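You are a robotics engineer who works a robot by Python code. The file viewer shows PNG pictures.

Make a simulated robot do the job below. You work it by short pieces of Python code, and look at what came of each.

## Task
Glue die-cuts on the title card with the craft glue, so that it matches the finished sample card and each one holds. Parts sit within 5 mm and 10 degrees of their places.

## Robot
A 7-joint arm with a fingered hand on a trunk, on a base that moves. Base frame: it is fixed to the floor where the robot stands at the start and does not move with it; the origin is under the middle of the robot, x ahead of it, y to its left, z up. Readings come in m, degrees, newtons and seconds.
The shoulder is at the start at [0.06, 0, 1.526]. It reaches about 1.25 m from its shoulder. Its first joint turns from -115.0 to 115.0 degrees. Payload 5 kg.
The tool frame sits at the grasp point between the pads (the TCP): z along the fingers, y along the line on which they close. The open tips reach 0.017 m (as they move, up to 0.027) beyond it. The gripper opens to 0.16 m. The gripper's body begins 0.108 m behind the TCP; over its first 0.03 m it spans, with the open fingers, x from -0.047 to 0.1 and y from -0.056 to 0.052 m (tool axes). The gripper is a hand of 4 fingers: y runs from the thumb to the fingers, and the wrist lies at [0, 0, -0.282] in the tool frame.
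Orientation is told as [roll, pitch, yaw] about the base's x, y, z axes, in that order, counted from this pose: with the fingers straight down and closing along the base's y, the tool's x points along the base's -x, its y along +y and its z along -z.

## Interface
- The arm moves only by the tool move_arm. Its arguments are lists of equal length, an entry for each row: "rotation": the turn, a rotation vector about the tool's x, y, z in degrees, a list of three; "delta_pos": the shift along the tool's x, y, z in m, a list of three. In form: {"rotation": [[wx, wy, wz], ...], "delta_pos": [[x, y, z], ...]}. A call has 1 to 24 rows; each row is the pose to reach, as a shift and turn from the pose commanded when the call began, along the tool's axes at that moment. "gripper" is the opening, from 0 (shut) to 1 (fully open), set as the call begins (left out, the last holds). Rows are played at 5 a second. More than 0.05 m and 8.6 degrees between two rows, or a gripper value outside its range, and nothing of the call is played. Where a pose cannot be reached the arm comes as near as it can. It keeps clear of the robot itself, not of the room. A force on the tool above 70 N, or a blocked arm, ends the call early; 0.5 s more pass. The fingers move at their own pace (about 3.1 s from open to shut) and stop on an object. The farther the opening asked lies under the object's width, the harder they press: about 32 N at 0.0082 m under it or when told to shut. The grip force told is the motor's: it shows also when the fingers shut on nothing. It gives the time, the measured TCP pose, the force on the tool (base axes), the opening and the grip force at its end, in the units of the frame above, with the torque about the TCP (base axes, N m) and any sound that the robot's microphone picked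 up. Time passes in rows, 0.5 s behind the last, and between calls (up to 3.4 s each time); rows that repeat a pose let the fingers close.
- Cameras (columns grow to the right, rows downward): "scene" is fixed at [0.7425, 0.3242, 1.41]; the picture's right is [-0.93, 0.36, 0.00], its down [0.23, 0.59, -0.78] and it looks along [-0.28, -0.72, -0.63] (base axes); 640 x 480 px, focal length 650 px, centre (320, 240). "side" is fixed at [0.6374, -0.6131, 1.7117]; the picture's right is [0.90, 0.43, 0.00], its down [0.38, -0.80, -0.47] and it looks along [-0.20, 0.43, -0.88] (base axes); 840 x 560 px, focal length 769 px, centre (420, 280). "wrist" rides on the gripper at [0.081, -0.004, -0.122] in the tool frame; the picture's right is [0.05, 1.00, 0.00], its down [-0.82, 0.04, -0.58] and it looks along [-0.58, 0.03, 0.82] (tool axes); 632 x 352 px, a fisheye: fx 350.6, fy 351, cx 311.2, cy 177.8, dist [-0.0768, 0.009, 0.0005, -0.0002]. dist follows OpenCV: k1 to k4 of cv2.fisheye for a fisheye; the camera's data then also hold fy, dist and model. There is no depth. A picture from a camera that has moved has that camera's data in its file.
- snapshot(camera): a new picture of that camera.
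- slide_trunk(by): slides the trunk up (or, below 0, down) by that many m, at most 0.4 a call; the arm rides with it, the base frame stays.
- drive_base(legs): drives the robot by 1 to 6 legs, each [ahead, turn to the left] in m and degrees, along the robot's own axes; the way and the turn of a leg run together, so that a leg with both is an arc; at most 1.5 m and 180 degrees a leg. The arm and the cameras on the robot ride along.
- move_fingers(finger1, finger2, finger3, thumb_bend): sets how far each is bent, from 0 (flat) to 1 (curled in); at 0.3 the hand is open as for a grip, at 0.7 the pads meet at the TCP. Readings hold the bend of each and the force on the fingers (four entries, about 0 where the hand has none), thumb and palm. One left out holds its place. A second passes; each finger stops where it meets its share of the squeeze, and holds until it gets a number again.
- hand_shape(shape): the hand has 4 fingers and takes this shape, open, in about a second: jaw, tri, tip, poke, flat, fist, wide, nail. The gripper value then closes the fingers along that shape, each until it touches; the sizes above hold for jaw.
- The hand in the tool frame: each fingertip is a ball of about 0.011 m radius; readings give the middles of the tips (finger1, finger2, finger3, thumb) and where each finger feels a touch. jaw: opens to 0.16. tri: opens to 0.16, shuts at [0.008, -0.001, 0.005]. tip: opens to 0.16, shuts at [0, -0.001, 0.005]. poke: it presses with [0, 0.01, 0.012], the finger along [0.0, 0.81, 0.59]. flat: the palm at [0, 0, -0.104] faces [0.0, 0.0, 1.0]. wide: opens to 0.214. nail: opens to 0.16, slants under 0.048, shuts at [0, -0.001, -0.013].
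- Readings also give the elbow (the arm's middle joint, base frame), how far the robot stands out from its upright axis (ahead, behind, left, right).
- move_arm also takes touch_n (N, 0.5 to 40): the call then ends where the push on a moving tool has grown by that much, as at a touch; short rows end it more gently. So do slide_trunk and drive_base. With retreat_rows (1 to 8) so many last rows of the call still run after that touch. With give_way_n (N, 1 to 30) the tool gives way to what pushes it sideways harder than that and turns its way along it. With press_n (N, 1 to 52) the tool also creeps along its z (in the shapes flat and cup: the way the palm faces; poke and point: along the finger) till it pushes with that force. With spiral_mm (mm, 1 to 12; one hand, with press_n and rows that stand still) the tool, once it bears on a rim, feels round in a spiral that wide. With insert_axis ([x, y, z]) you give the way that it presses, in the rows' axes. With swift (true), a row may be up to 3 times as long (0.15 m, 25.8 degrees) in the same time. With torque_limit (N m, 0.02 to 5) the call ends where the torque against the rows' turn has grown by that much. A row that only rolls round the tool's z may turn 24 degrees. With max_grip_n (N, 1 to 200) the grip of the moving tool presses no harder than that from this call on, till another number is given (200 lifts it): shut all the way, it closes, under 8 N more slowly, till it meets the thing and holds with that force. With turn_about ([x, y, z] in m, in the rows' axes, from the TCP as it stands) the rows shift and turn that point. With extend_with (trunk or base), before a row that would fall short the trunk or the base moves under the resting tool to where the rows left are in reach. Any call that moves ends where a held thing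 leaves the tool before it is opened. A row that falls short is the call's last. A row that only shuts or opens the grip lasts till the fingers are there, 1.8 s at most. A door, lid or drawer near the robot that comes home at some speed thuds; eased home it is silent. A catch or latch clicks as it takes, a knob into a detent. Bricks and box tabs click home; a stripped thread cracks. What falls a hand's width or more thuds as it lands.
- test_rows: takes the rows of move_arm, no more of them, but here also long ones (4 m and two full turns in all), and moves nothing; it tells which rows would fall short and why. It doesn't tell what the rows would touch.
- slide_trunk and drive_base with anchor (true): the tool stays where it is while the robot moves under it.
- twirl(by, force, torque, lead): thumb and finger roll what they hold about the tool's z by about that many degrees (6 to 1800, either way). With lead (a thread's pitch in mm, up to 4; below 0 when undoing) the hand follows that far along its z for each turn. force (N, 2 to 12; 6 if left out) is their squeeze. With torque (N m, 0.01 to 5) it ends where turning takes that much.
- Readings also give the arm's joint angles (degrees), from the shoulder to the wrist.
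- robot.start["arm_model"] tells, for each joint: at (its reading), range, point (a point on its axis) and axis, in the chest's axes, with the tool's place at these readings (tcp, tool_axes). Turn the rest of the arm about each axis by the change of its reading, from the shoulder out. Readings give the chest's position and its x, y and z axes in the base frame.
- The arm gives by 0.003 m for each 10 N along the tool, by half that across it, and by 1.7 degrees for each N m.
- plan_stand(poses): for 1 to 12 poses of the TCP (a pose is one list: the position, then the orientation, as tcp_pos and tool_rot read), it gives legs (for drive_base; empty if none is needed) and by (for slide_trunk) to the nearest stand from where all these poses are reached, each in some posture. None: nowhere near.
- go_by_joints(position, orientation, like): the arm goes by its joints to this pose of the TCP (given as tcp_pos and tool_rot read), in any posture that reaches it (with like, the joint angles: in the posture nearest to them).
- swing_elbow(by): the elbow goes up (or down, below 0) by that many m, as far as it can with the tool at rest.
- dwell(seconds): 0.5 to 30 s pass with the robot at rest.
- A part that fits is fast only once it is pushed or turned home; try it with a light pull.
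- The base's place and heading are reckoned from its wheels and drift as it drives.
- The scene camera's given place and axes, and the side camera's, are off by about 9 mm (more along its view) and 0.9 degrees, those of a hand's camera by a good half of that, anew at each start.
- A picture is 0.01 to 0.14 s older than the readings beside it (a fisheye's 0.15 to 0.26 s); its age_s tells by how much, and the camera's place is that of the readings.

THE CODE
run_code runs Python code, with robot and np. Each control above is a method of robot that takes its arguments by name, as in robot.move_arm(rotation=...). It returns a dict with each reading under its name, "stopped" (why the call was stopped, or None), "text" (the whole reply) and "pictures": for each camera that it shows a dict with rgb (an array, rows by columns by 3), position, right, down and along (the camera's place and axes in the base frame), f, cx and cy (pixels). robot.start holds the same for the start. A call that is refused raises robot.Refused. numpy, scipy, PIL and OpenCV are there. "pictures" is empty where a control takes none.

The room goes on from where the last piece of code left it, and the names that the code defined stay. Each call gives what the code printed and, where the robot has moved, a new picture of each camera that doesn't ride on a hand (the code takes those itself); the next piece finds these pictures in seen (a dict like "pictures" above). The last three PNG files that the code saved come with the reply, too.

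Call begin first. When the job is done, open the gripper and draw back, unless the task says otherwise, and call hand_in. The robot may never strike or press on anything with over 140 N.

Request:
begin()

```text
The code runs in /workdir/runs/start0.
t: 0.0
tcp_pos: [0.2823, -0.5055, 1.1207]
tool_rot: [0.0, 0.0, 0.0]
wrist_force: [-1.1, -0.5, -0.8]
torque: [0.07, -0.01, 0.0]
opening: 0.1601
finger_force: 0.1
shape: jaw
bend: [0.3, 0.3, 0.3, 0.3]
finger forces: [0.0, 0.0, 0.1, 0.0, 0.0, 0.1]
fingertips: [[0.0303, 0.0898, 0.0066], [-0.0004, 0.0909, 0.0066], [-0.0308, 0.0899, 0.0069], [0.0002, -0.0915, 0.0039]]
joint angles: [27.9, 60.8, -47.1, 118.5, 77.2, 41.0, 141.2]
elbow: [0.4412, -0.2351, 1.7438]
trunk travel left (down, up): [-0.881, 0.109]
robot x, y, heading: [0.0015, 0.0033, -0.1]
stands out: [0.539, 0.31, 0.35, 0.614]
chest position: [0.001, -0.0011, 1.526]
chest axes: [[1.0, 0.0, -0.0001], [0.0, 1.0, 0.0001], [0.0001, -0.0001, 1.0]]
at 0 s; pictures: scene, side
```

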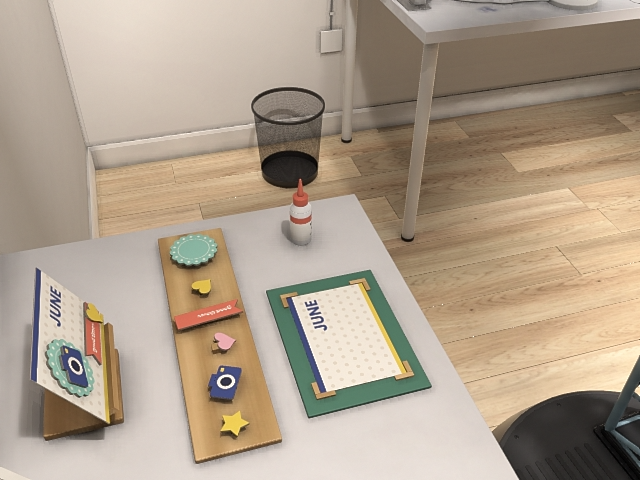

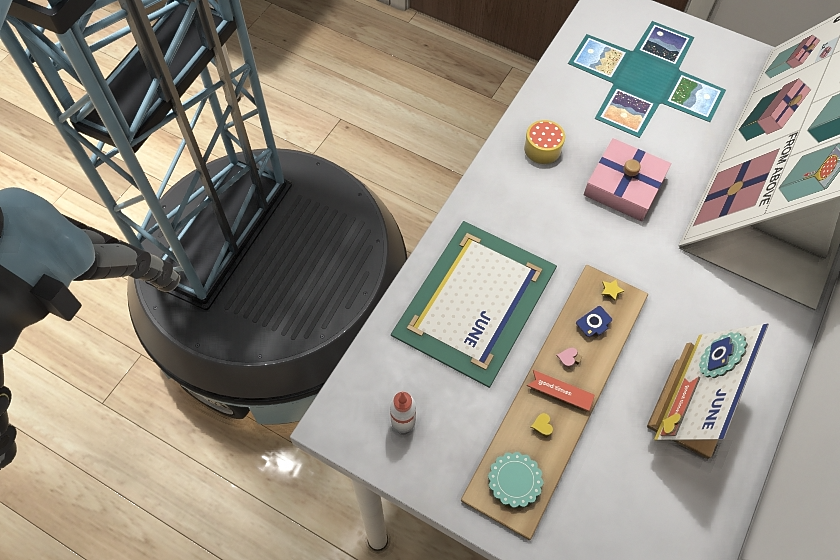

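```python
from PIL import Image
import cv2, json
print({k:(v if k not in('pictures','text') else '...') for k,v in robot.start.items()})
P=robot.start['pictures']
for c in P:
    print(c,{k:v for k,v in P[c].items() if k!='rgb'})
def crop(img,box,s,name):
    im=Image.fromarray(img).crop(box)
    im=im.resize((int(im.width*s),int(im.height*s)),Image.LANCZOS); im.save(name)
crop(P['scene']['rgb'],(10,160,450,480),3,'a.png')
crop(P['side']['rgb'],(370,200,800,560),3,'b.png')
```

```text
{'stopped': None, 'text': '...', 't': 0.0, 'tcp_pos': [0.2823, -0.5055, 1.1207], 'tool_rot': [0.0, 0.0, 0.0], 'wrist_force': [-1.1, -0.5, -0.8], 'torque': [0.07, -0.01, 0.0], 'opening': 0.1601, 'finger_force': 0.1, 'shape': 'jaw', 'bend': [0.3, 0.3, 0.3, 0.3], 'finger forces': [0.0, 0.0, 0.1, 0.0, 0.0, 0.1], 'fingertips': [[0.0303, 0.0898, 0.0066], [-0.0004, 0.0909, 0.0066], [-0.0308, 0.0899, 0.0069], [0.0002, -0.0915, 0.0039]], 'joint angles': [27.9, 60.8, -47.1, 118.5, 77.2, 41.0, 141.2], 'elbow': [0.4412, -0.2351, 1.7438], 'trunk travel left (down, up)': [-0.881, 0.109], 'robot x, y, heading': [0.0015, 0.0033, -0.1], 'stands out': [0.539, 0.31, 0.35, 0.614], 'chest position': [0.001, -0.0011, 1.526], 'chest axes': [[1.0, 0.0, -0.0001], [0.0, 1.0, 0.0001], [0.0001, -0.0001, 1.0]], 'pictures': '...', 'arm_model': {'at': [27.85, 60.8, -47.13, 118.48, 77.24, 41.01, 141.16], 'range': [[-112.0, 112.0], [-18.0, 155.0], [-147.0, 147.0], [2.0, 147.0], [-164.0, 164.0], [-115.0, 115.0], [-172.0, 172.0]], 'point': [[0.0599, 0.0002, -0.0999], [0.0599, 0.0002, 0.0001], [0.1755, -0.0609, 0.0731], [0.4431, -0.238, 0.218], [0.4107, -0.3455, 0.113], [0.2819, -0.5058, -0.1234], [0.282, -0.5058, -0.1934]], 'axis': [[0.0001, -0.0001, -1.0], [0.4672, 0.8842, -0.0001], [0.7718, -0.4078, 0.4879], [0.634, 0.4344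, -0.6398], [-0.4111, -0.5114, -0.7546], [0.7789, -0.6271, 0.0007], [0.0005, -0.0004, -1.0]], 'slides': [False, False, False, False, False, False, False], 'tcp': [0.2821, -0.5059, -0.4052], 'tool_axes': [[-1.0, 0.0, -0.0005], [0.0, 1.0, -0.0004], [0.0005, -0.0004, -1.0]]}}
scene {'position': array([0.7425, 0.3242, 1.41  ]), 'right': array([-0.9315,  0.3636,  0.    ]), 'down': array([ 0.2293,  0.5874, -0.7761]), 'along': array([-0.2822, -0.723 , -0.6306]), 'f': 649.9, 'cx': 320.0, 'cy': 240.0, 'age_s': 0.026}
wrist {'position': array([ 0.2019, -0.5115,  1.2433]), 'right': array([-0.0517,  0.9987, -0.0011]), 'down': array([0.8154, 0.0428, 0.5774]), 'along': array([ 0.5766,  0.029 , -0.8165]), 'f': 350.6, 'cx': 311.2, 'cy': 177.8, 'fy': 351.0, 'dist': array([-0.0768,  0.009 ,  0.0005, -0.0002]), 'model': 'fisheye', 'age_s': 0.221}
side {'position': array([ 0.6374, -0.6131,  1.7117]), 'right': array([0.9042, 0.4271, 0.    ]), 'down': array([ 0.3761, -0.7963, -0.4737]), 'along': array([-0.2023,  0.4284, -0.8807]), 'f': 769.3, 'cx': 420.0, 'cy': 280.0, 'age_s': 0.021}
at 0 s; pictures: a.png, b.png
```

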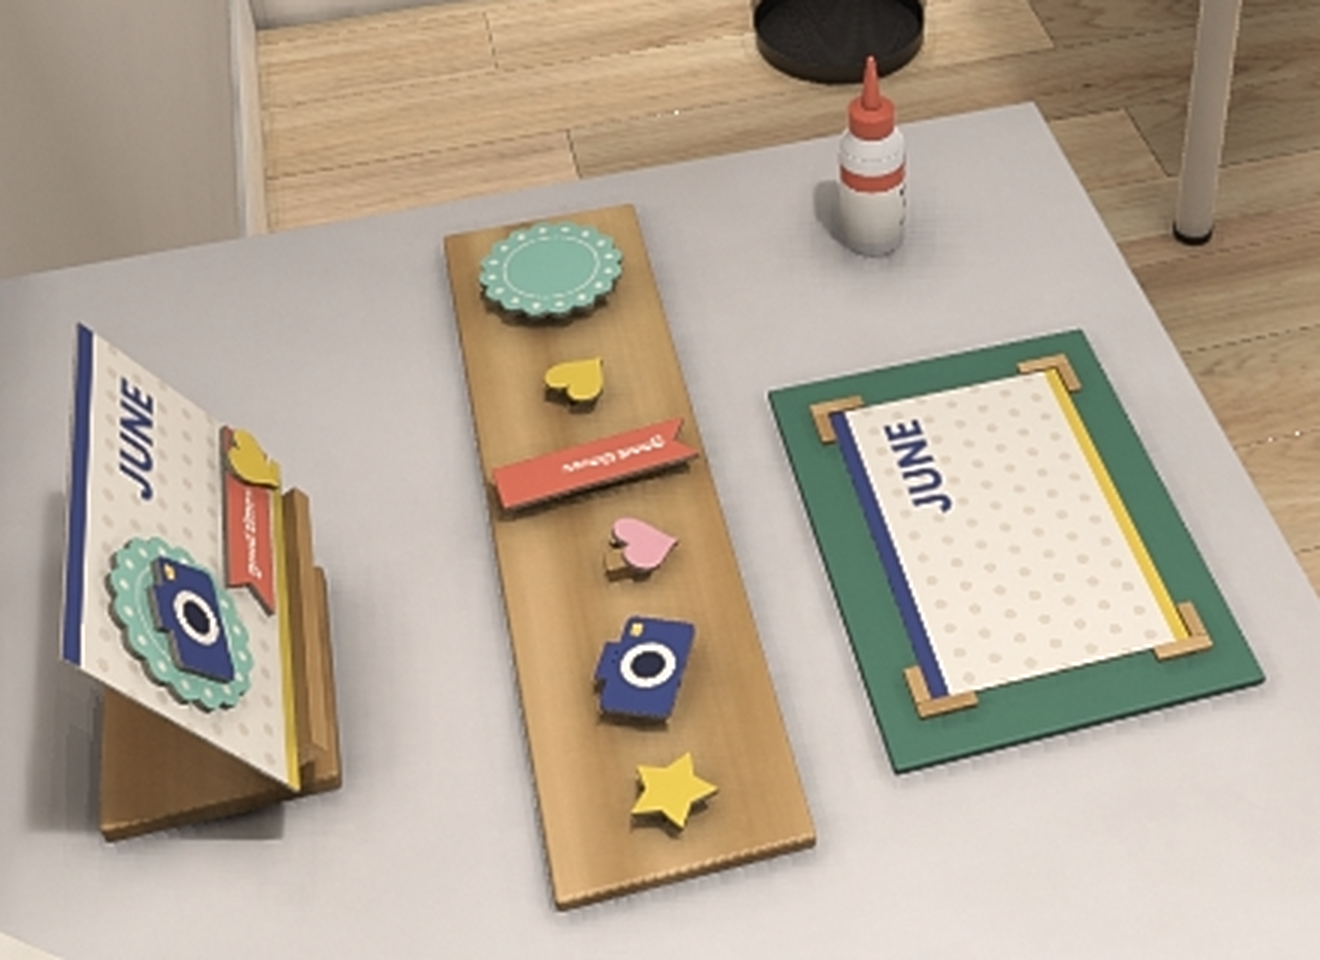

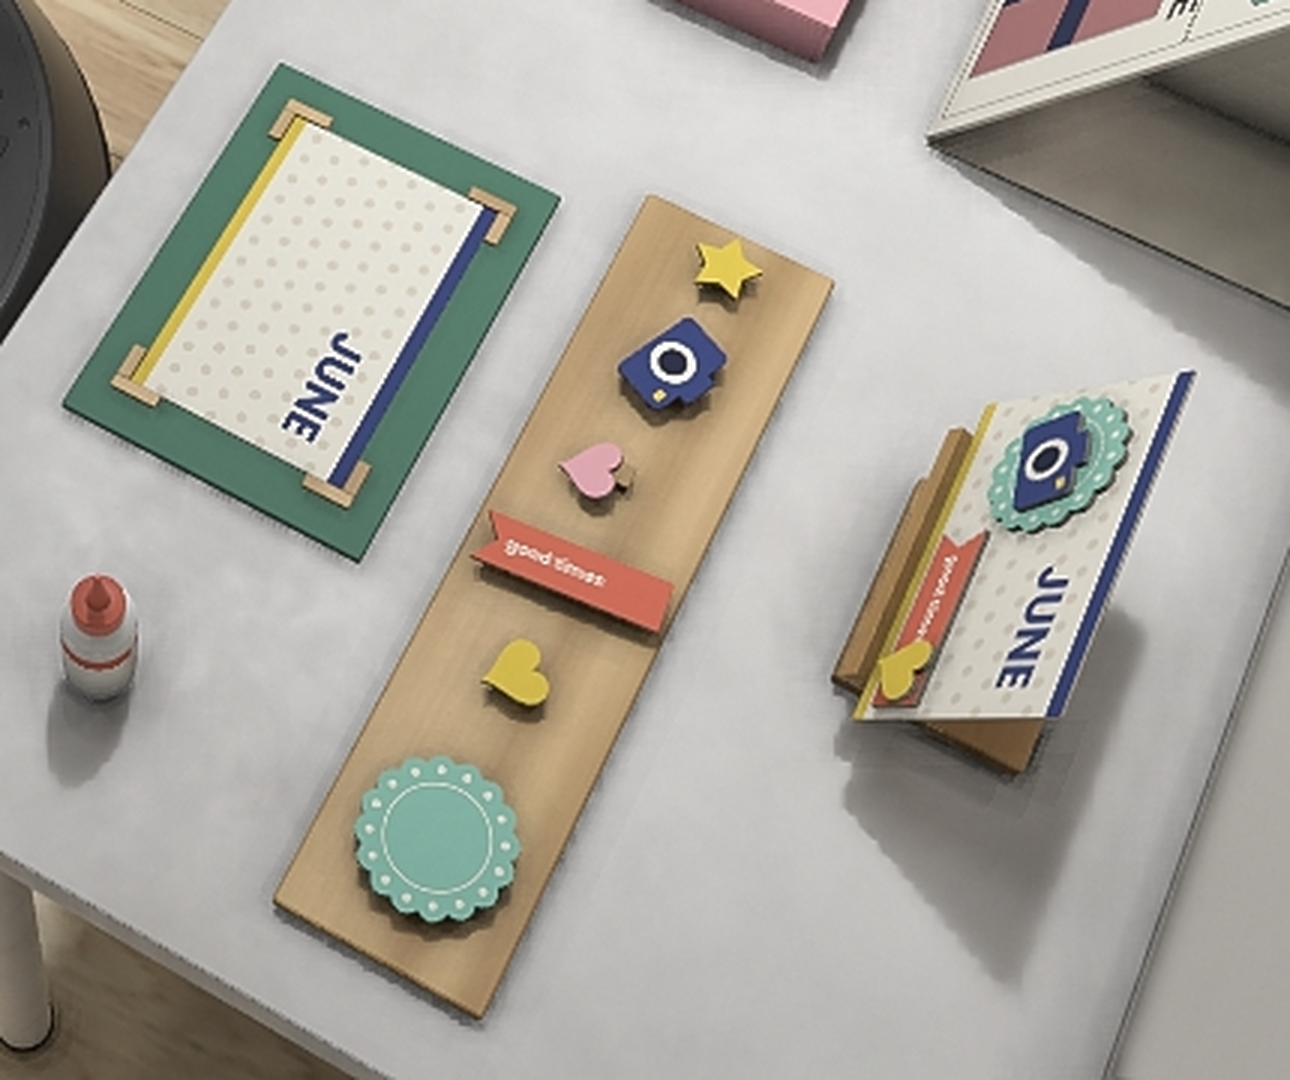

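```python
from scipy.spatial.transform import Rotation as Rot
np.set_printoptions(precision=4,suppress=True,linewidth=160)
R0=np.diag([-1.,1,-1])
def rpy2R(r): return Rot.from_euler('xyz',r,degrees=True).as_matrix()@R0
def R2rpy(R): return Rot.from_matrix(R@R0.T).as_euler('xyz',degrees=True)
def ray(cam,u,v):
    x=(u-cam['cx'])/cam['f']; y=(v-cam['cy'])/cam.get('fy',cam['f'])
    if cam.get('model')=='fisheye':
        td=np.hypot(x,y); th=td; k=cam['dist']
        for _ in range(20):
            f=th*(1+k[0]*th**2+k[1]*th**4+k[2]*th**6+k[3]*th**8)-td
            d=1+3*k[0]*th**2+5*k[1]*th**4+7*k[2]*th**6+9*k[3]*th**8
            th-=f/d
        s=np.sin(th)/td if td>1e-9 else 1
        d=np.array([x*s,y*s,np.cos(th)])
    else: d=np.array([x,y,1.])
    d=np.array([cam['right'],cam['down'],cam['along']]).T@d
    return np.array(cam['position']),d/np.linalg.norm(d)
def proj(cam,p):
    p=np.asarray(p,float)
    q=(p-np.array(cam['position']))@np.array([cam['right'],cam['down'],cam['along']]).T
    if cam.get('model')=='fisheye':
        r=np.hypot(q[...,0],q[...,1])+1e-12; th=np.arctan2(r,q[...,2]); k=cam['dist']
        td=th*(1+k[0]*th**2+k[1]*th**4+k[2]*th**6+k[3]*th**8)
        return np.stack([cam['cx']+cam['f']*td*q[...,0]/r,cam['cy']+cam['fy']*td*q[...,1]/r],-1)
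    return np.stack([cam['cx']+cam['f']*q[...,0]/q[...,2],cam['cy']+cam['f']*q[...,1]/q[...,2]],-1)
def tri(obs):
    A=np.zeros((3,3));b=np.zeros(3);rs=[]
    for cam,u,v in obs:
        o,d=ray(cam,u,v);M=np.eye(3)-np.outer(d,d);A+=M;b+=M@o;rs.append((o,M))
    p=np.linalg.solve(A,b)
    return p,[round(float(np.linalg.norm(M@(p-o))),4) for o,M in rs]
def onz(cam,u,v,z):
    o,d=ray(cam,u,v);return o+d*(z-o[2])/d[2]
S=P['scene'];D=P['side']
sa=lambda u,v:(S,10+u/3,160+v/3)
sb=lambda u,v:(D,370+u/3,200+v/3)
pts={'card_TR':((830,413),(345,489)),'card_TL':((932,699),(498,211)),'card_BL':((1190,638),(297,117)),'card_BR':((1058,367),(134,382)),
'mat1':((769,392),(359,560)),'mat2':((896,770),(560,196)),'mat3':((1265,679),(281,63)),'mat4':((1081,330),(63,404)),
'doily':((550,268),(438,837)),'yheart':((577,380),(519,675)),'cam':((648,663),(673,363)),'star':((674,790),(728,268)),'nozzle':((871,57),(98,578)),
'sTR':((79,323),(1058,716)),'sTL':((63,658),(1195,371)),'sBL':((299,792),(987,404)),
'board1':((444,236),(482,1017)),'board2':((556,905),(833,282)),'board3':((815,838),(650,195)),'board4':((633,205),(275,902))}
for k,(a,b) in pts.items(): print(k,*tri([sa(*a),sb(*b)]))
print(tri([(S,355,194),(D,291,436)]))
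Image.fromarray(P['wrist']['rgb']).save('w.png')
```

```text
card_TR [ 0.5596 -0.2533  0.8242] [0.0035, 0.0035]
card_TL [ 0.5704 -0.1008  0.8182] [0.0052, 0.0052]
card_BL [ 0.4683 -0.0931  0.8164] [0.0034, 0.0034]
card_BR [ 0.4577 -0.2457  0.8227] [0.0015, 0.0015]
mat1 [ 0.5779 -0.2784  0.8211] [0.0048, 0.0048]
mat2 [ 0.5926 -0.0792  0.8137] [0.0056, 0.0056]
mat3 [ 0.4493 -0.0675  0.8128] [0.0033, 0.0033]
mat4 [ 0.4355 -0.267   0.8202] [0.0025, 0.0025]
doily [ 0.65   -0.374   0.8392] [0.0059, 0.0059]
yheart [ 0.6552 -0.3006  0.8352] [0.006, 0.006]
cam [ 0.6655 -0.1447  0.8313] [0.0062, 0.0062]
star [ 0.6716 -0.0898  0.828 ] [0.0057, 0.0057]
nozzle [ 0.5005 -0.3632  0.9244] [0.002, 0.002]
sTR [ 0.8275 -0.2736  0.9448] [0.0088, 0.0088]
sTL [ 0.8406 -0.1215  0.9397] [0.0086, 0.0086]
sBL [ 0.7893 -0.1174  0.8515] [0.0085, 0.0085]
board1 [ 0.6898 -0.4257  0.8305] [0.0063, 0.0063]
board2 [ 0.7179 -0.0688  0.8149] [0.0078, 0.0078]
board3 [ 0.6291 -0.0621  0.8148] [0.0059, 0.0059]
board4 [ 0.6021 -0.4198  0.8283] [0.0042, 0.0042]
(array([ 0.3859, -0.4357,  0.823 ]), [0.0011, 0.0011])
at 0 s; pictures: w.png
```

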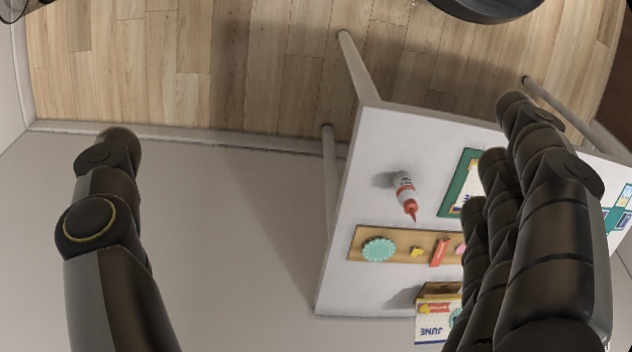

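```python
import pickle, time
from scipy.spatial.transform import Slerp
st={'r':robot.start}
def upd(r):
    if 'tcp_pos' in r: st['r']=r
    return r
def pose():
    r=st['r']; return np.array(r['tcp_pos'],float),rpy2R(r['tool_rot'])
def brief(r=None):
    r=r or st['r']
    print({k:r.get(k) for k in ('t','stopped','tcp_pos','tool_rot','wrist_force','opening','finger_force','joint angles')}, [ (k,r[k]) for k in r if 'sound' in k or 'hear' in k])
def mkrows(p0,Ra,p1,Rb,step=0.04,astep=7.0,nmin=1):
    dp=Ra.T@(p1-p0); rv=Rot.from_matrix(Ra.T@Rb).as_rotvec(degrees=True)
    n=max(nmin,int(np.ceil(np.linalg.norm(dp)/step)),int(np.ceil(np.linalg.norm(rv)/astep)))
    return [(rv*(i+1)/n).tolist() for i in range(n)],[(dp*(i+1)/n).tolist() for i in range(n)]
def go(p,R=None,step=0.04,astep=7.0,hold=1,**kw):
    p=np.array(p,float)
    p0,Ra=pose()
    if R is None: R=Ra
    R=np.array(R,float)
    if R.shape==(3,): R=rpy2R(R)
    while True:
        p0,Ra=pose()
        ro,dp=mkrows(p0,Ra,p,R,step,astep)
        if len(ro)+hold<=24:
            ro+= [ro[-1]]*hold; dp+=[dp[-1]]*hold
            r=upd(robot.move_arm(rotation=ro,delta_pos=dp,**kw)); break
        r=upd(robot.move_arm(rotation=ro[:20],delta_pos=dp[:20],**kw))
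        if r['stopped']: break
    if r['stopped']: print('STOPPED',r['stopped'])
    return r
def test(p,R):
    p0,Ra=pose(); R=np.array(R,float)
    if R.shape==(3,): R=rpy2R(R)
    ro,dp=mkrows(p0,Ra,np.array(p,float),R,0.08,15)
    return robot.test_rows(rotation=ro,delta_pos=dp)['text']
shots=[]
def snap(name=None,s=2,cam='wrist'):
    r=robot.snapshot(camera=cam); c=dict(r['pictures'][cam])
    c['tcp'],c['R']=pose(); c['name']=name
    if cam=='wrist': shots.append(c)
    if name:
        im=Image.fromarray(c['rgb']); im.resize((int(im.width*s),int(im.height*s)),Image.LANCZOS).save(name+'.png')
    return c
print(test([0.50,-0.2,1.05],[0,0,0]))
r=go([0.45,-0.3,1.12],[0,0,0]); print(r['text'])
r=go([0.50,-0.2,1.02],[0,0,0]); brief()
r=upd(robot.dwell(seconds=0.5)); brief()
c=snap('w0'); print({k:v for k,v in c.items() if k!='rgb'})
```

```text
every row is in reach
fingertips at the last pose, as now bent (base frame): [[0.47, -0.111, 1.043], [0.5, -0.111, 1.043], [0.53, -0.111, 1.043], [0.5, -0.293, 1.046]]
t: 2.0
tcp_pos: [0.4516, -0.3006, 1.1214]
tool_rot: [0.0, 0.0, -0.1]
wrist_force: [0.5, -0.8, 0.0]
torque: [0.01, 0.02, 0.03]
opening: 0.1601
finger_force: 0.1
shape: jaw
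bend: [0.3, 0.3, 0.3, 0.3]
finger forces: [0.0, 0.0, 0.0, 0.1, 0.1, 0.1]
fingertips: [[0.0303, 0.0898, 0.0058], [0.0003, 0.09, 0.0066], [-0.0301, 0.0899, 0.006], [0.0002, -0.0915, 0.0039]]
joint angles: [2.0, 55.1, -40.9, 126.8, 80.8, 32.8, 162.6]
elbow: [0.4866, -0.0436, 1.7849]
joints allow a turn about the tool's z of: [10.0, -360.0]
trunk travel left (down, up): [-0.881, 0.109]
robot x, y, heading: [0.0015, 0.0033, -0.1]
stands out: [0.572, 0.31, 0.35, 0.409]
chest position: [-0.0006, -0.0005, 1.5265]
chest axes: [[1.0, -0.0001, 0.0], [0.0001, 1.0, 0.0006], [0.0, -0.0006, 1.0]]
{'t': 3.4, 'stopped': None, 'tcp_pos': [0.4972, -0.1992, 1.0186], 'tool_rot': [-0.1, 0.0, -0.1], 'wrist_force': [-0.7, -0.6, 0.5], 'opening': 0.1601, 'finger_force': 0.0, 'joint angles': [-3.6, 63.6, -30.0, 123.6, 97.4, 26.7, 161.0]} []
{'t': 3.9, 'stopped': None, 'tcp_pos': [0.4977, -0.1986, 1.0183], 'tool_rot': [0.0, 0.0, 0.0], 'wrist_force': [0.4, 0.2, 0.0], 'opening': 0.1601, 'finger_force': 0.1, 'joint angles': [-3.5, 63.5, -30.0, 123.6, 97.5, 26.8, 160.8]} []
{'position': array([ 0.4162, -0.2027,  1.1415]), 'right': array([-0.05  ,  0.9988, -0.0019]), 'down': array([0.8153, 0.0419, 0.5775]), 'along': array([ 0.5769,  0.0273, -0.8164]), 'f': 350.6, 'cx': 311.2, 'cy': 177.8, 'fy': 351.0, 'dist': array([-0.0768,  0.009 ,  0.0005, -0.0002]), 'model': 'fisheye', 'age_s': 0.244, 'tcp': array([ 0.4977, -0.1986,  1.0183]), 'R': array([[-1.,  0.,  0.],
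       [ 0.,  1.,  0.],
       [ 0.,  0., -1.]]), 'name': 'w0'}
at 4 s; pictures: scene, side, w0.png
```

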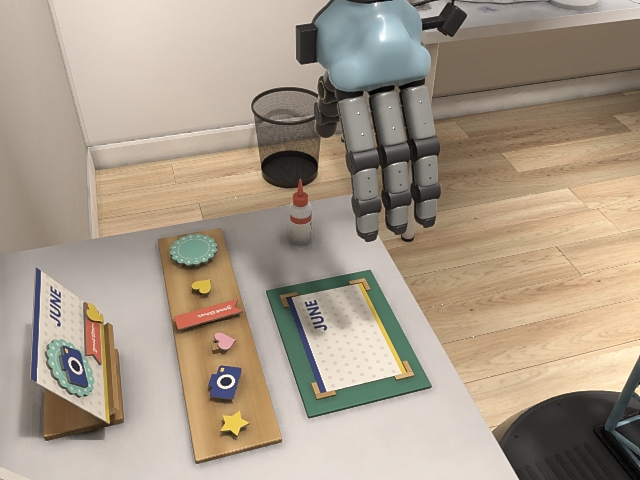

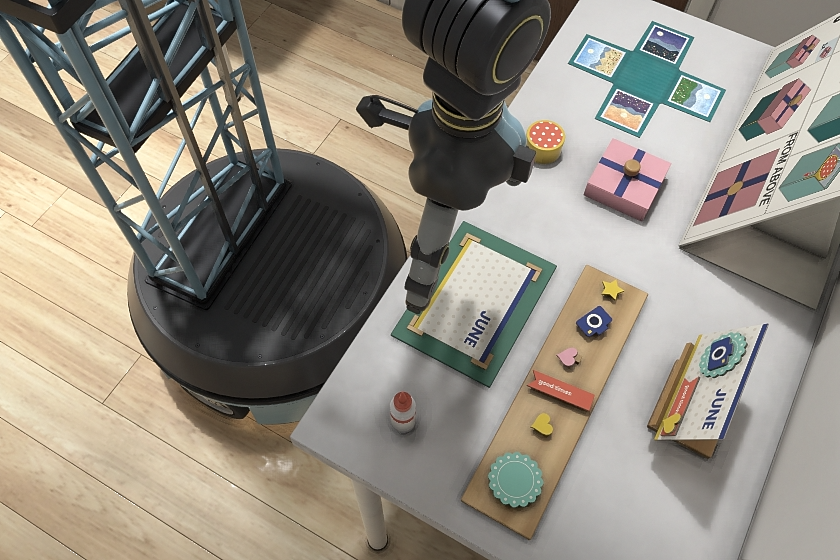

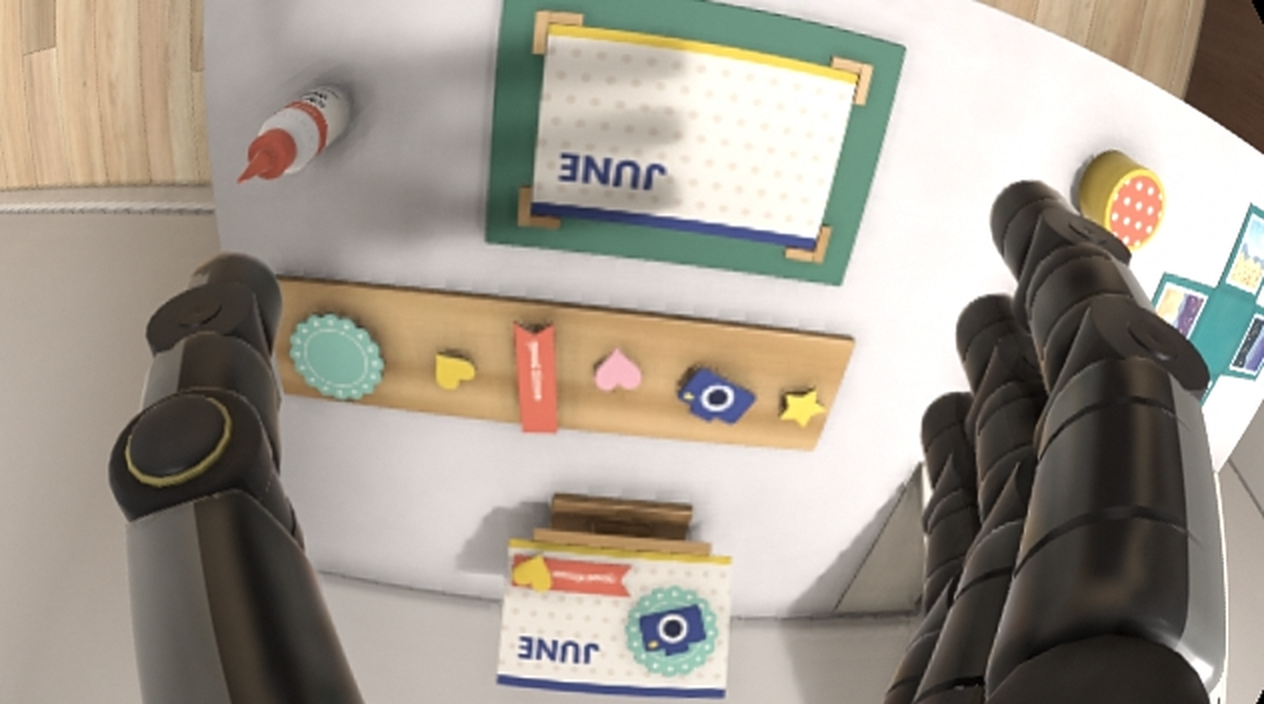

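```python
def sync():
    upd(robot.dwell(seconds=0.5)); st['cmd']=pose()
sync()
def go(p,R=None,step=0.04,astep=7.0,hold=2,**kw):
    p=np.array(p,float)
    if R is None: R=st['cmd'][1]
    R=np.array(R,float)
    if R.shape==(3,): R=rpy2R(R)
    while True:
        p0,Ra=st['cmd']
        ro,dp=mkrows(p0,Ra,p,R,step,astep)
        last=len(ro)+hold<=24
        if last: ro+= [ro[-1]]*hold; dp+=[dp[-1]]*hold
        else: ro=ro[:20];dp=dp[:20]
        r=upd(robot.move_arm(rotation=ro,delta_pos=dp,**kw))
        st['cmd']=(p0+Ra@np.array(dp[-1]),Ra@Rot.from_rotvec(ro[-1],degrees=True).as_matrix())
        if r['stopped']:
            print('STOPPED',r['stopped']); sync(); break
        if last: break
    pm,Rm=pose()
    if not r['stopped'] and np.linalg.norm(pm-p)>0.004: print('OFF by',pm-p, [l for l in r['text'].split('\n') if 'short' in l or 'reach' in l])
    return r
c=shots[0]
CT=c['R'].T@(c['position']-c['tcp']); CR=c['R'].T@np.array([c['right'],c['down'],c['along']]).T
print(CT,CR)
def lookpose(pt,dist,rpy):
    R=rpy2R(rpy); return np.array(pt)-dist*(R@CR[:,2])-R@CT,R
p,R=lookpose([0.808,-0.195,0.895],0.235,[0,-20,-4]); print(p)
print(test(p,R))
go(p,R); upd(robot.dwell(seconds=0.5)); brief(); c=snap('w1')
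```

```text
[ 0.0815 -0.0041 -0.1232] [[ 0.05   -0.8153 -0.5769]
 [ 0.9988  0.0419  0.0273]
 [ 0.0019 -0.5775  0.8164]]
[ 0.7337 -0.1921  0.941 ]
every row is in reach
fingertips at the last pose, as now bent (base frame): [[0.714, -0.101, 0.925], [0.742, -0.103, 0.936], [0.77, -0.105, 0.946], [0.729, -0.285, 0.938]]
{'t': 7.0, 'stopped': None, 'tcp_pos': [0.7339, -0.1914, 0.9422], 'tool_rot': [0.0, -20.1, -3.9], 'wrist_force': [-0.5, 0.1, 0.3], 'opening': 0.1601, 'finger_force': 0.0, 'joint angles': [-2.1, 74.4, -24.3, 99.9, 121.9, 26.4, 152.9]} []
at 7 s; pictures: scene, side, w1.png
```

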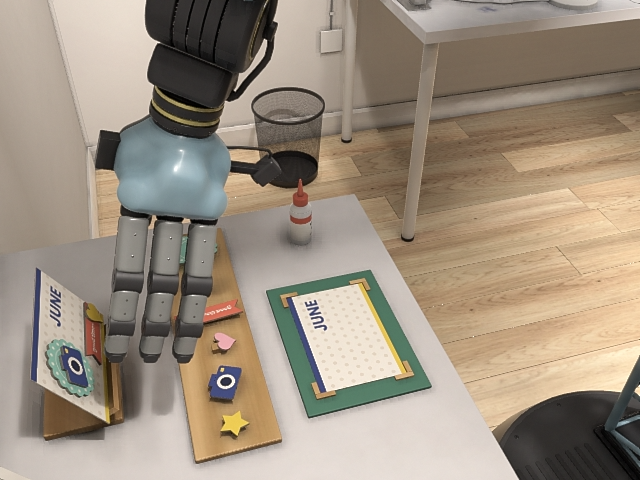

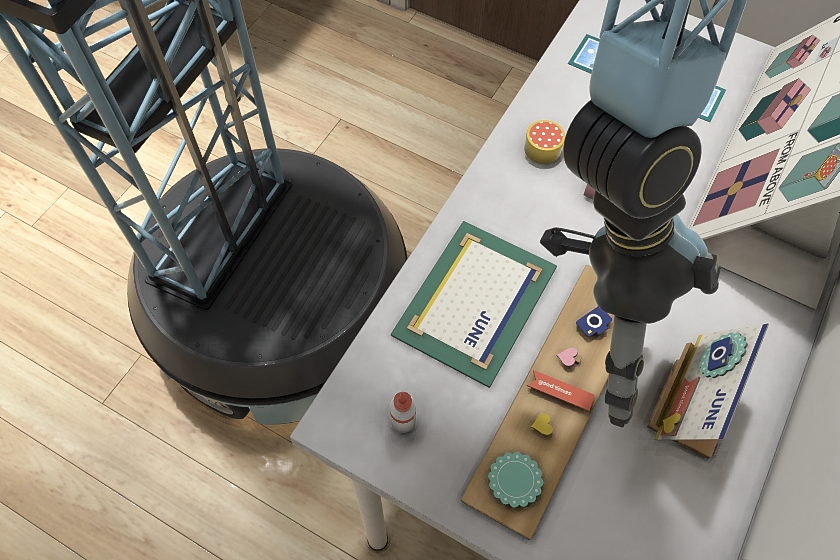

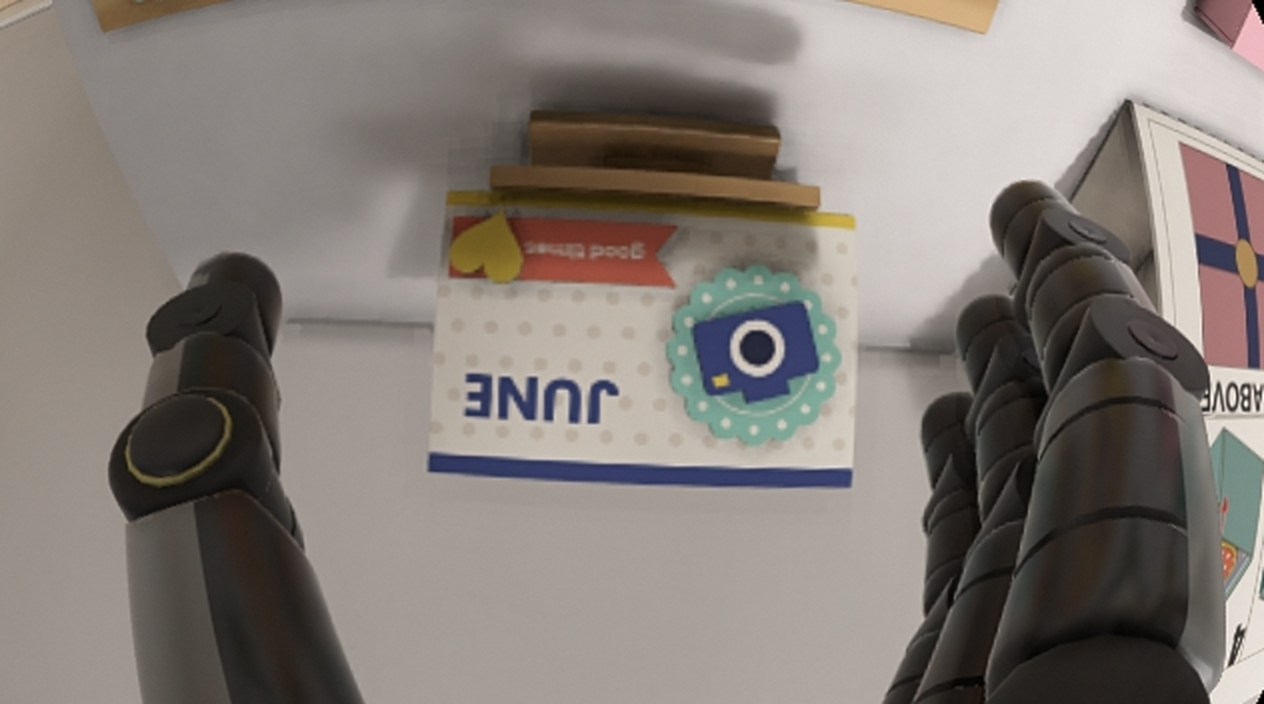

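```python
def view(pt,dist,rpy,name,s=2):
    p,R=lookpose(pt,dist,rpy)
    go(p,R); upd(robot.dwell(seconds=0.5)); print(name,st['r']['tcp_pos'],st['r']['tool_rot'],st['r']['joint angles']); return snap(name,s)
c2=view([0.808,-0.195,0.905],0.24,[0,0,20],'w2')
c3=view([0.808,-0.195,0.895],0.25,[0,-32,-8],'w3')
c4=view([0.66,-0.18,0.83],0.22,[0,25,-4],'w4')
```

```text
w2 [0.7554, -0.2167, 0.9795] [0.0, -0.3, 20.0] [36.1, 74.7, 28.0, 83.4, 128.4, -35.1, 87.7]
w3 [0.7127, -0.1853, 0.9301] [0.0, -31.8, -7.7] [1.5, 75.4, -17.9, 107.2, 156.6, 37.1, 119.6]
w4 [0.643, -0.1826, 0.8992] [0.0, 25.0, -3.8] [30.3, 84.5, 23.5, 74.7, 140.9, -55.3, 103.2]
at 16 s; pictures: scene, side, w2.png, w3.png, w4.png
```

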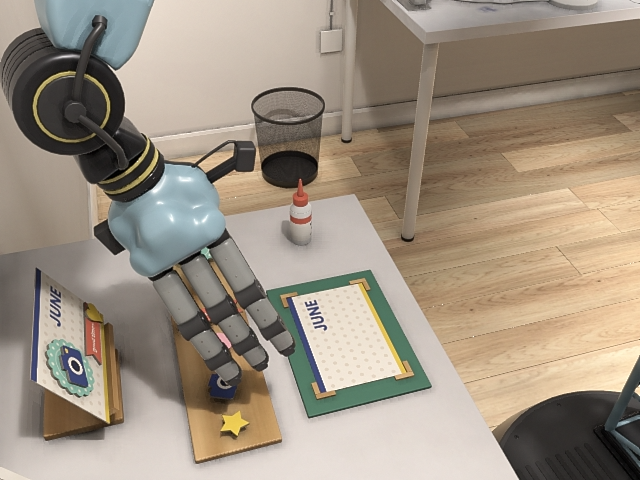

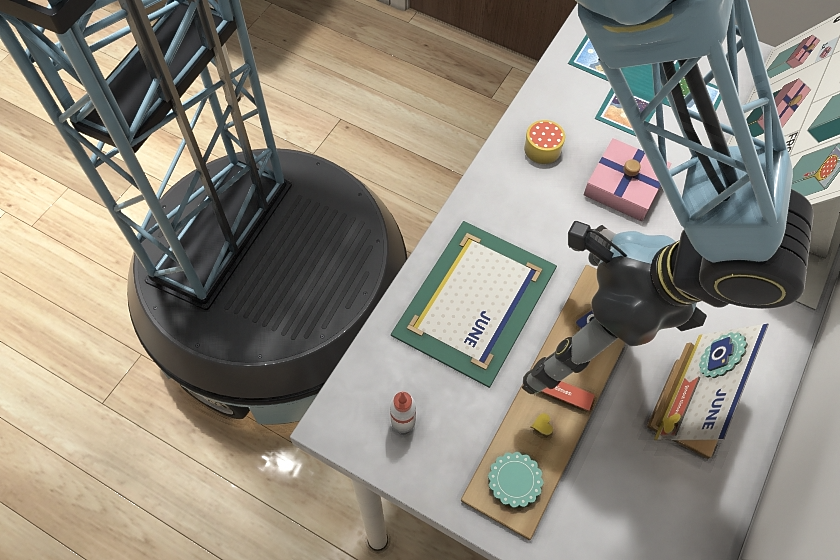

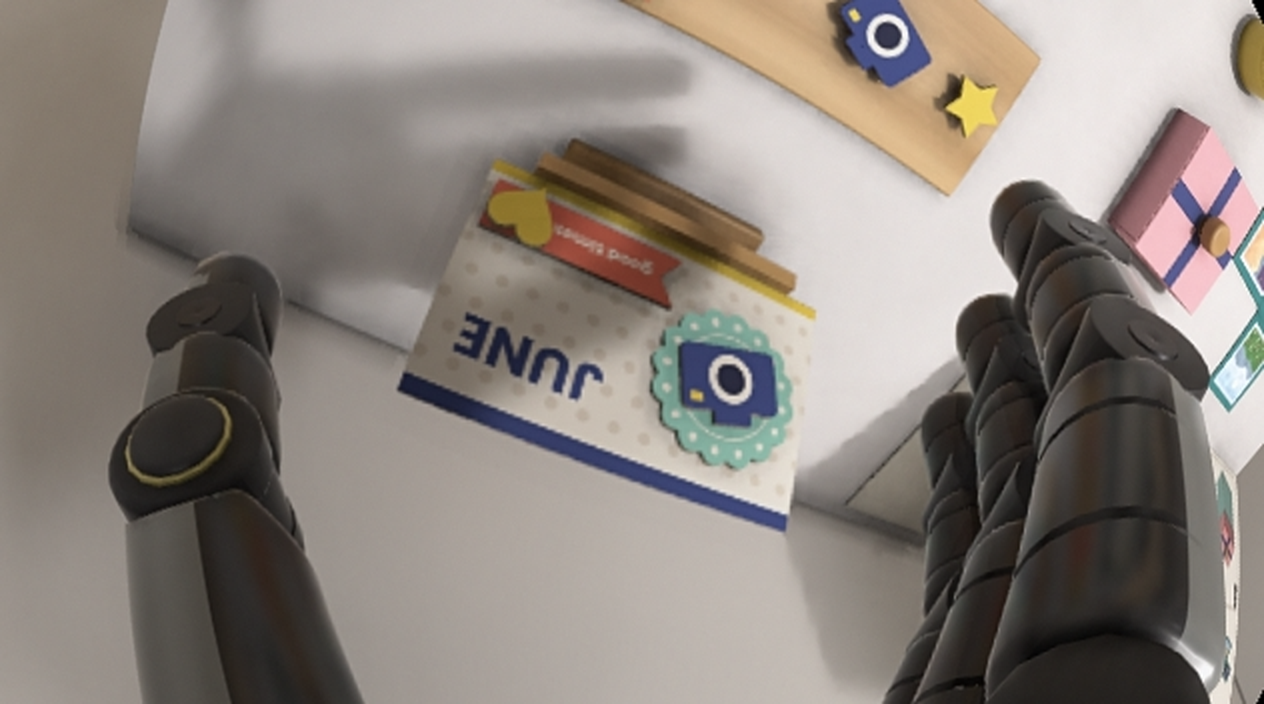

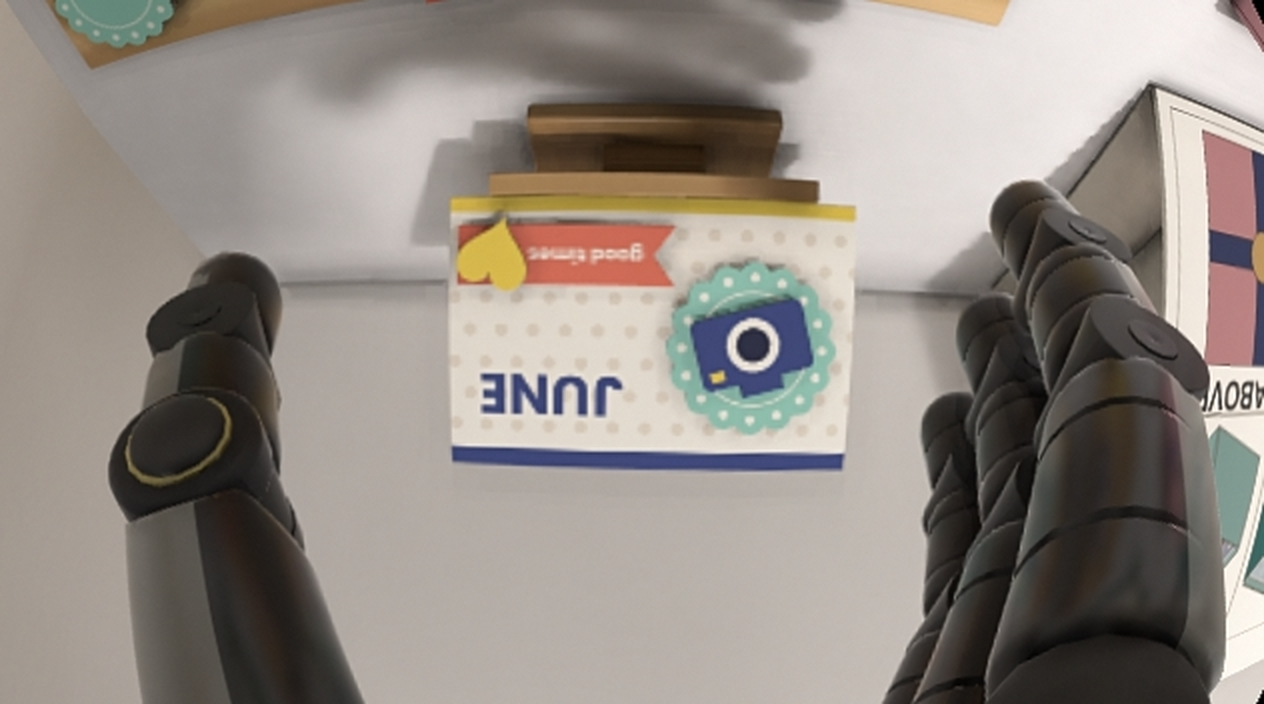

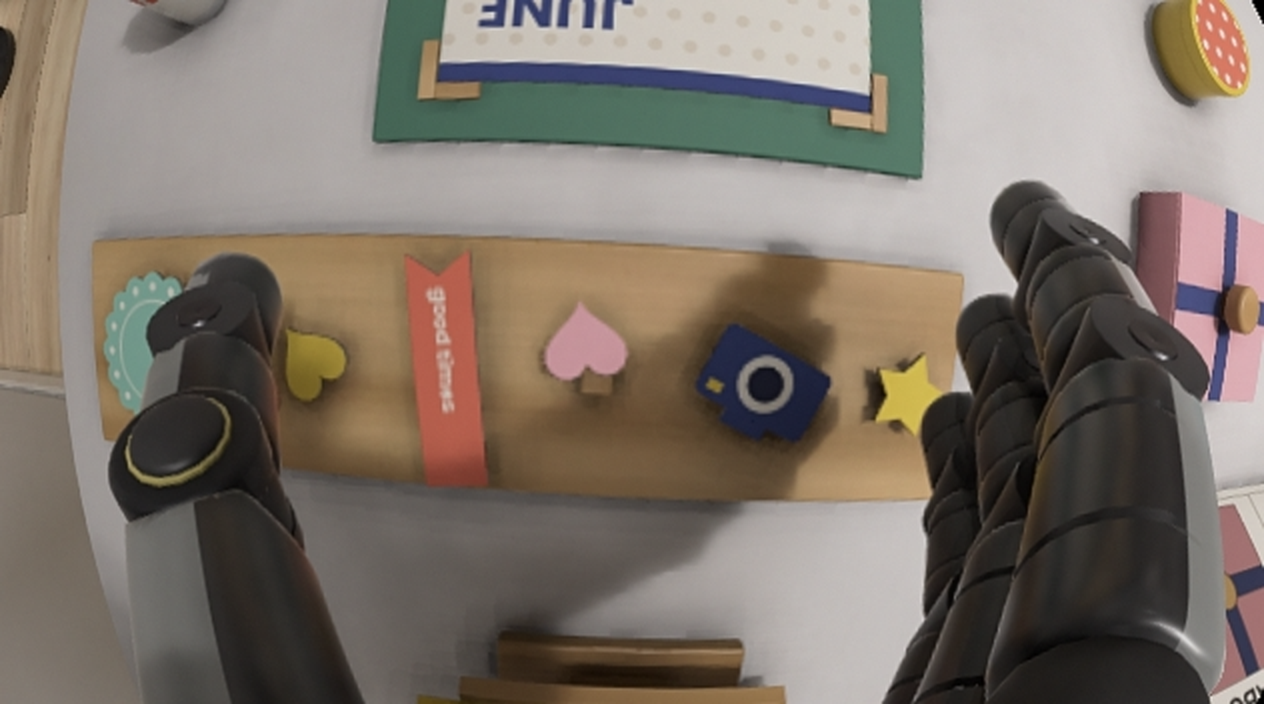

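```python
go([0.60,-0.2,0.98],[0,10,0])
c5=view([0.53,-0.173,0.815],0.24,[0,20,-4],'w5')
c6=view([0.53,-0.173,0.815],0.30,[0,0,45],'w6')
c7=view([0.55,-0.18,0.815],0.30,[0,5,90],'w7')
```

```text
w5 [0.5015, -0.1747, 0.9019] [0.3, 19.8, -3.9] [32.7, 75.6, 15.9, 102.2, 132.4, -31.5, 114.7]
w6 [0.4687, -0.242, 0.9384] [0.0, 0.1, 45.1] [12.4, 69.6, -18.5, 118.7, 112.0, 18.7, 92.7]
w7 [0.5556, -0.2608, 0.9438] [-0.1, 5.0, 90.1] [6.2, 70.4, -21.6, 109.5, 89.6, 15.5, 76.9]
at 25 s; pictures: scene, side, w5.png, w6.png, w7.png
```

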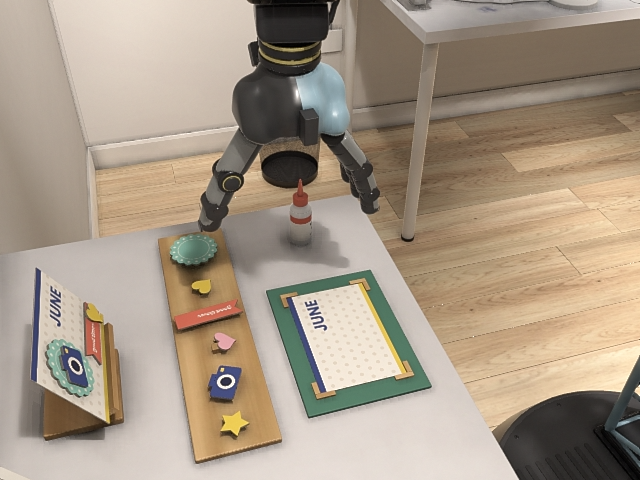

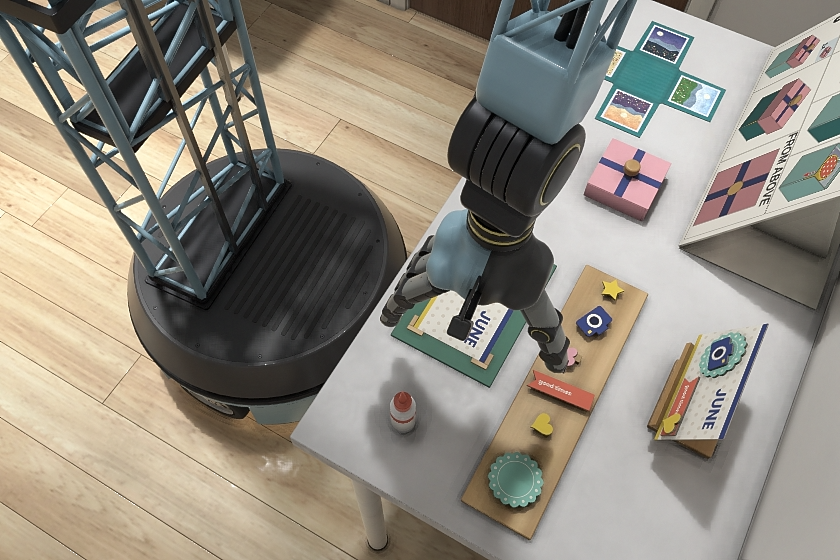

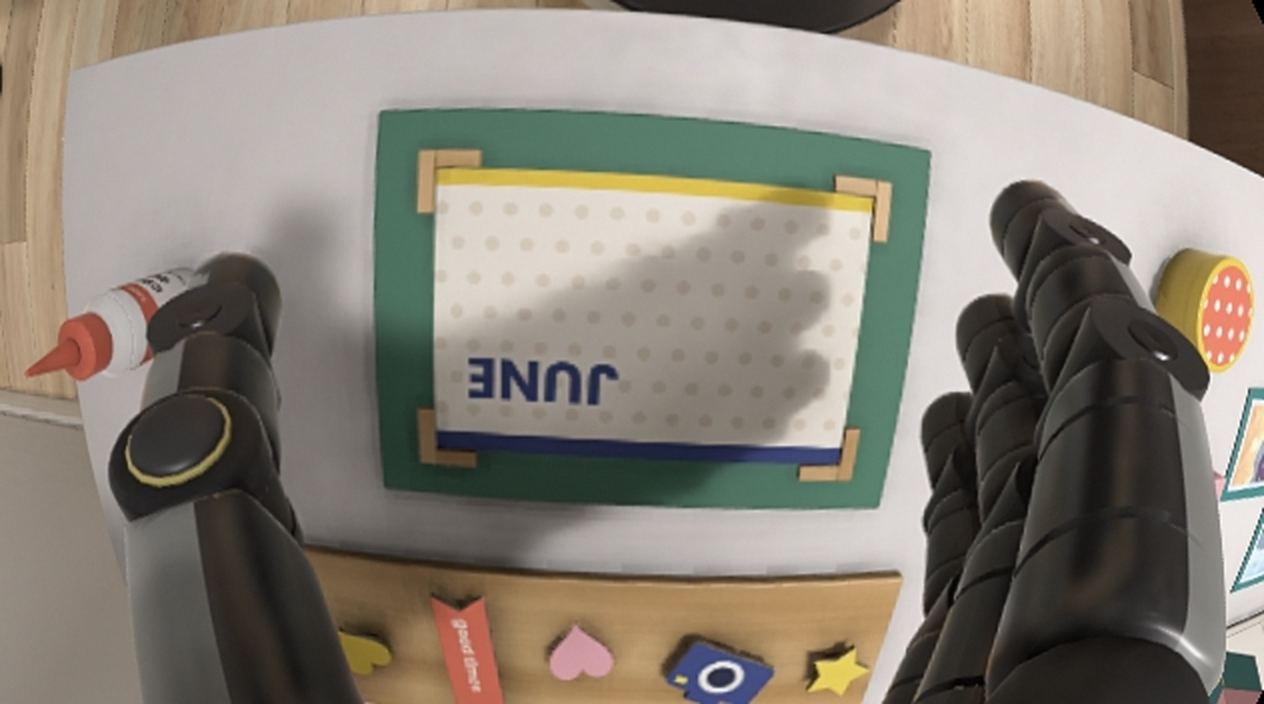

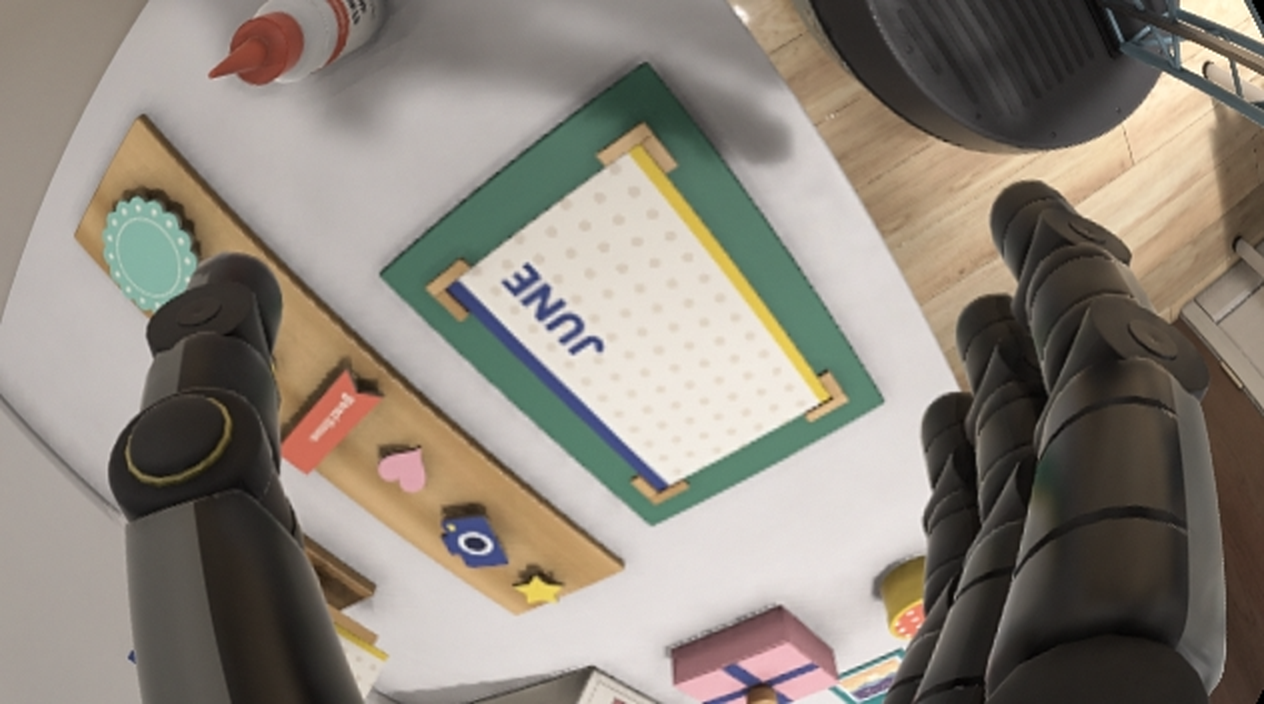

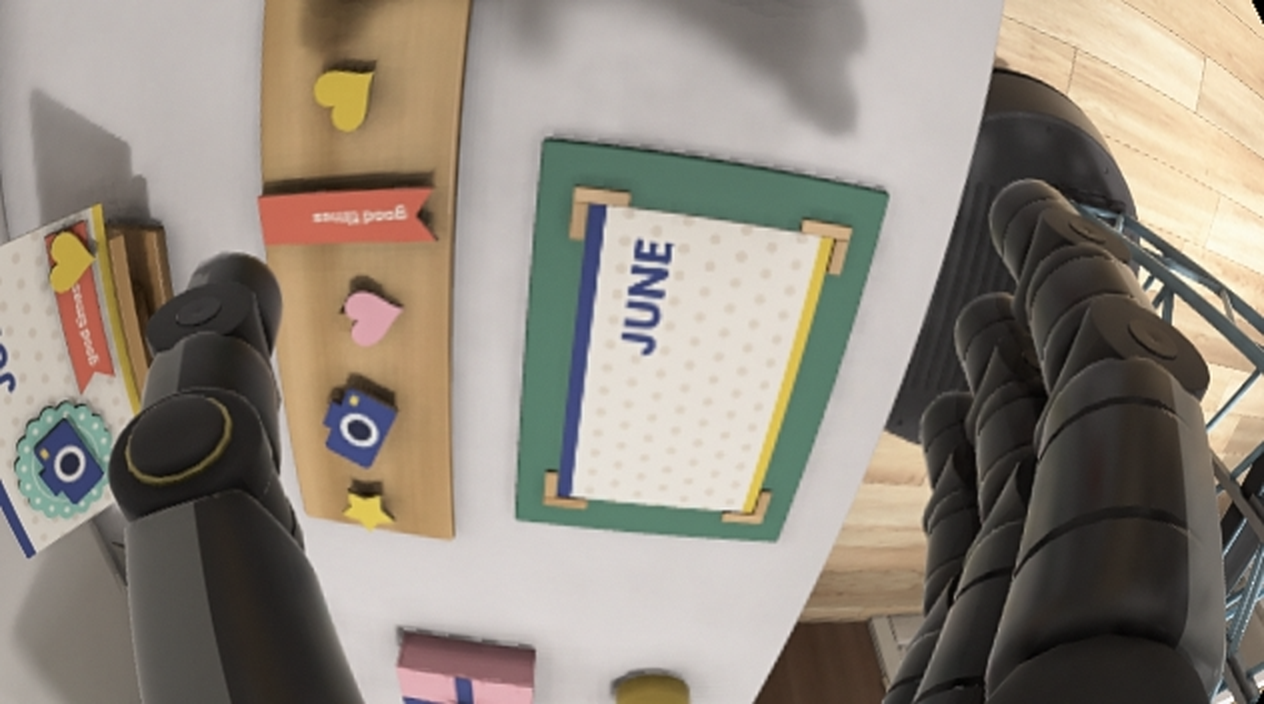

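```python
go([0.555,-0.2,0.98])
c8=view([0.52,-0.16,0.815],0.33,[0,5,135],'w8')
c9=view([0.50,-0.17,0.815],0.32,[0,10,180],'w9')
c10=view([0.55,-0.2,0.815],0.33,[0,10,235],'w10')
```

```text
w8 [0.5922, -0.2252, 0.9708] [0.2, 5.3, 135.1] [2.8, 67.5, -21.7, 110.5, 93.7, 17.0, 31.0]
w9 [0.5771, -0.167, 0.9687] [0.1, 10.0, 179.9] [-10.8, 72.2, -32.1, 117.6, 118.7, 34.5, -28.0]
w10 [0.5924, -0.1292, 0.9776] [0.2, 10.1, -125.0] [-16.0, 75.1, -38.9, 113.8, 103.9, 46.5, -64.4]
at 34 s; pictures: scene, side, w8.png, w9.png, w10.png
```

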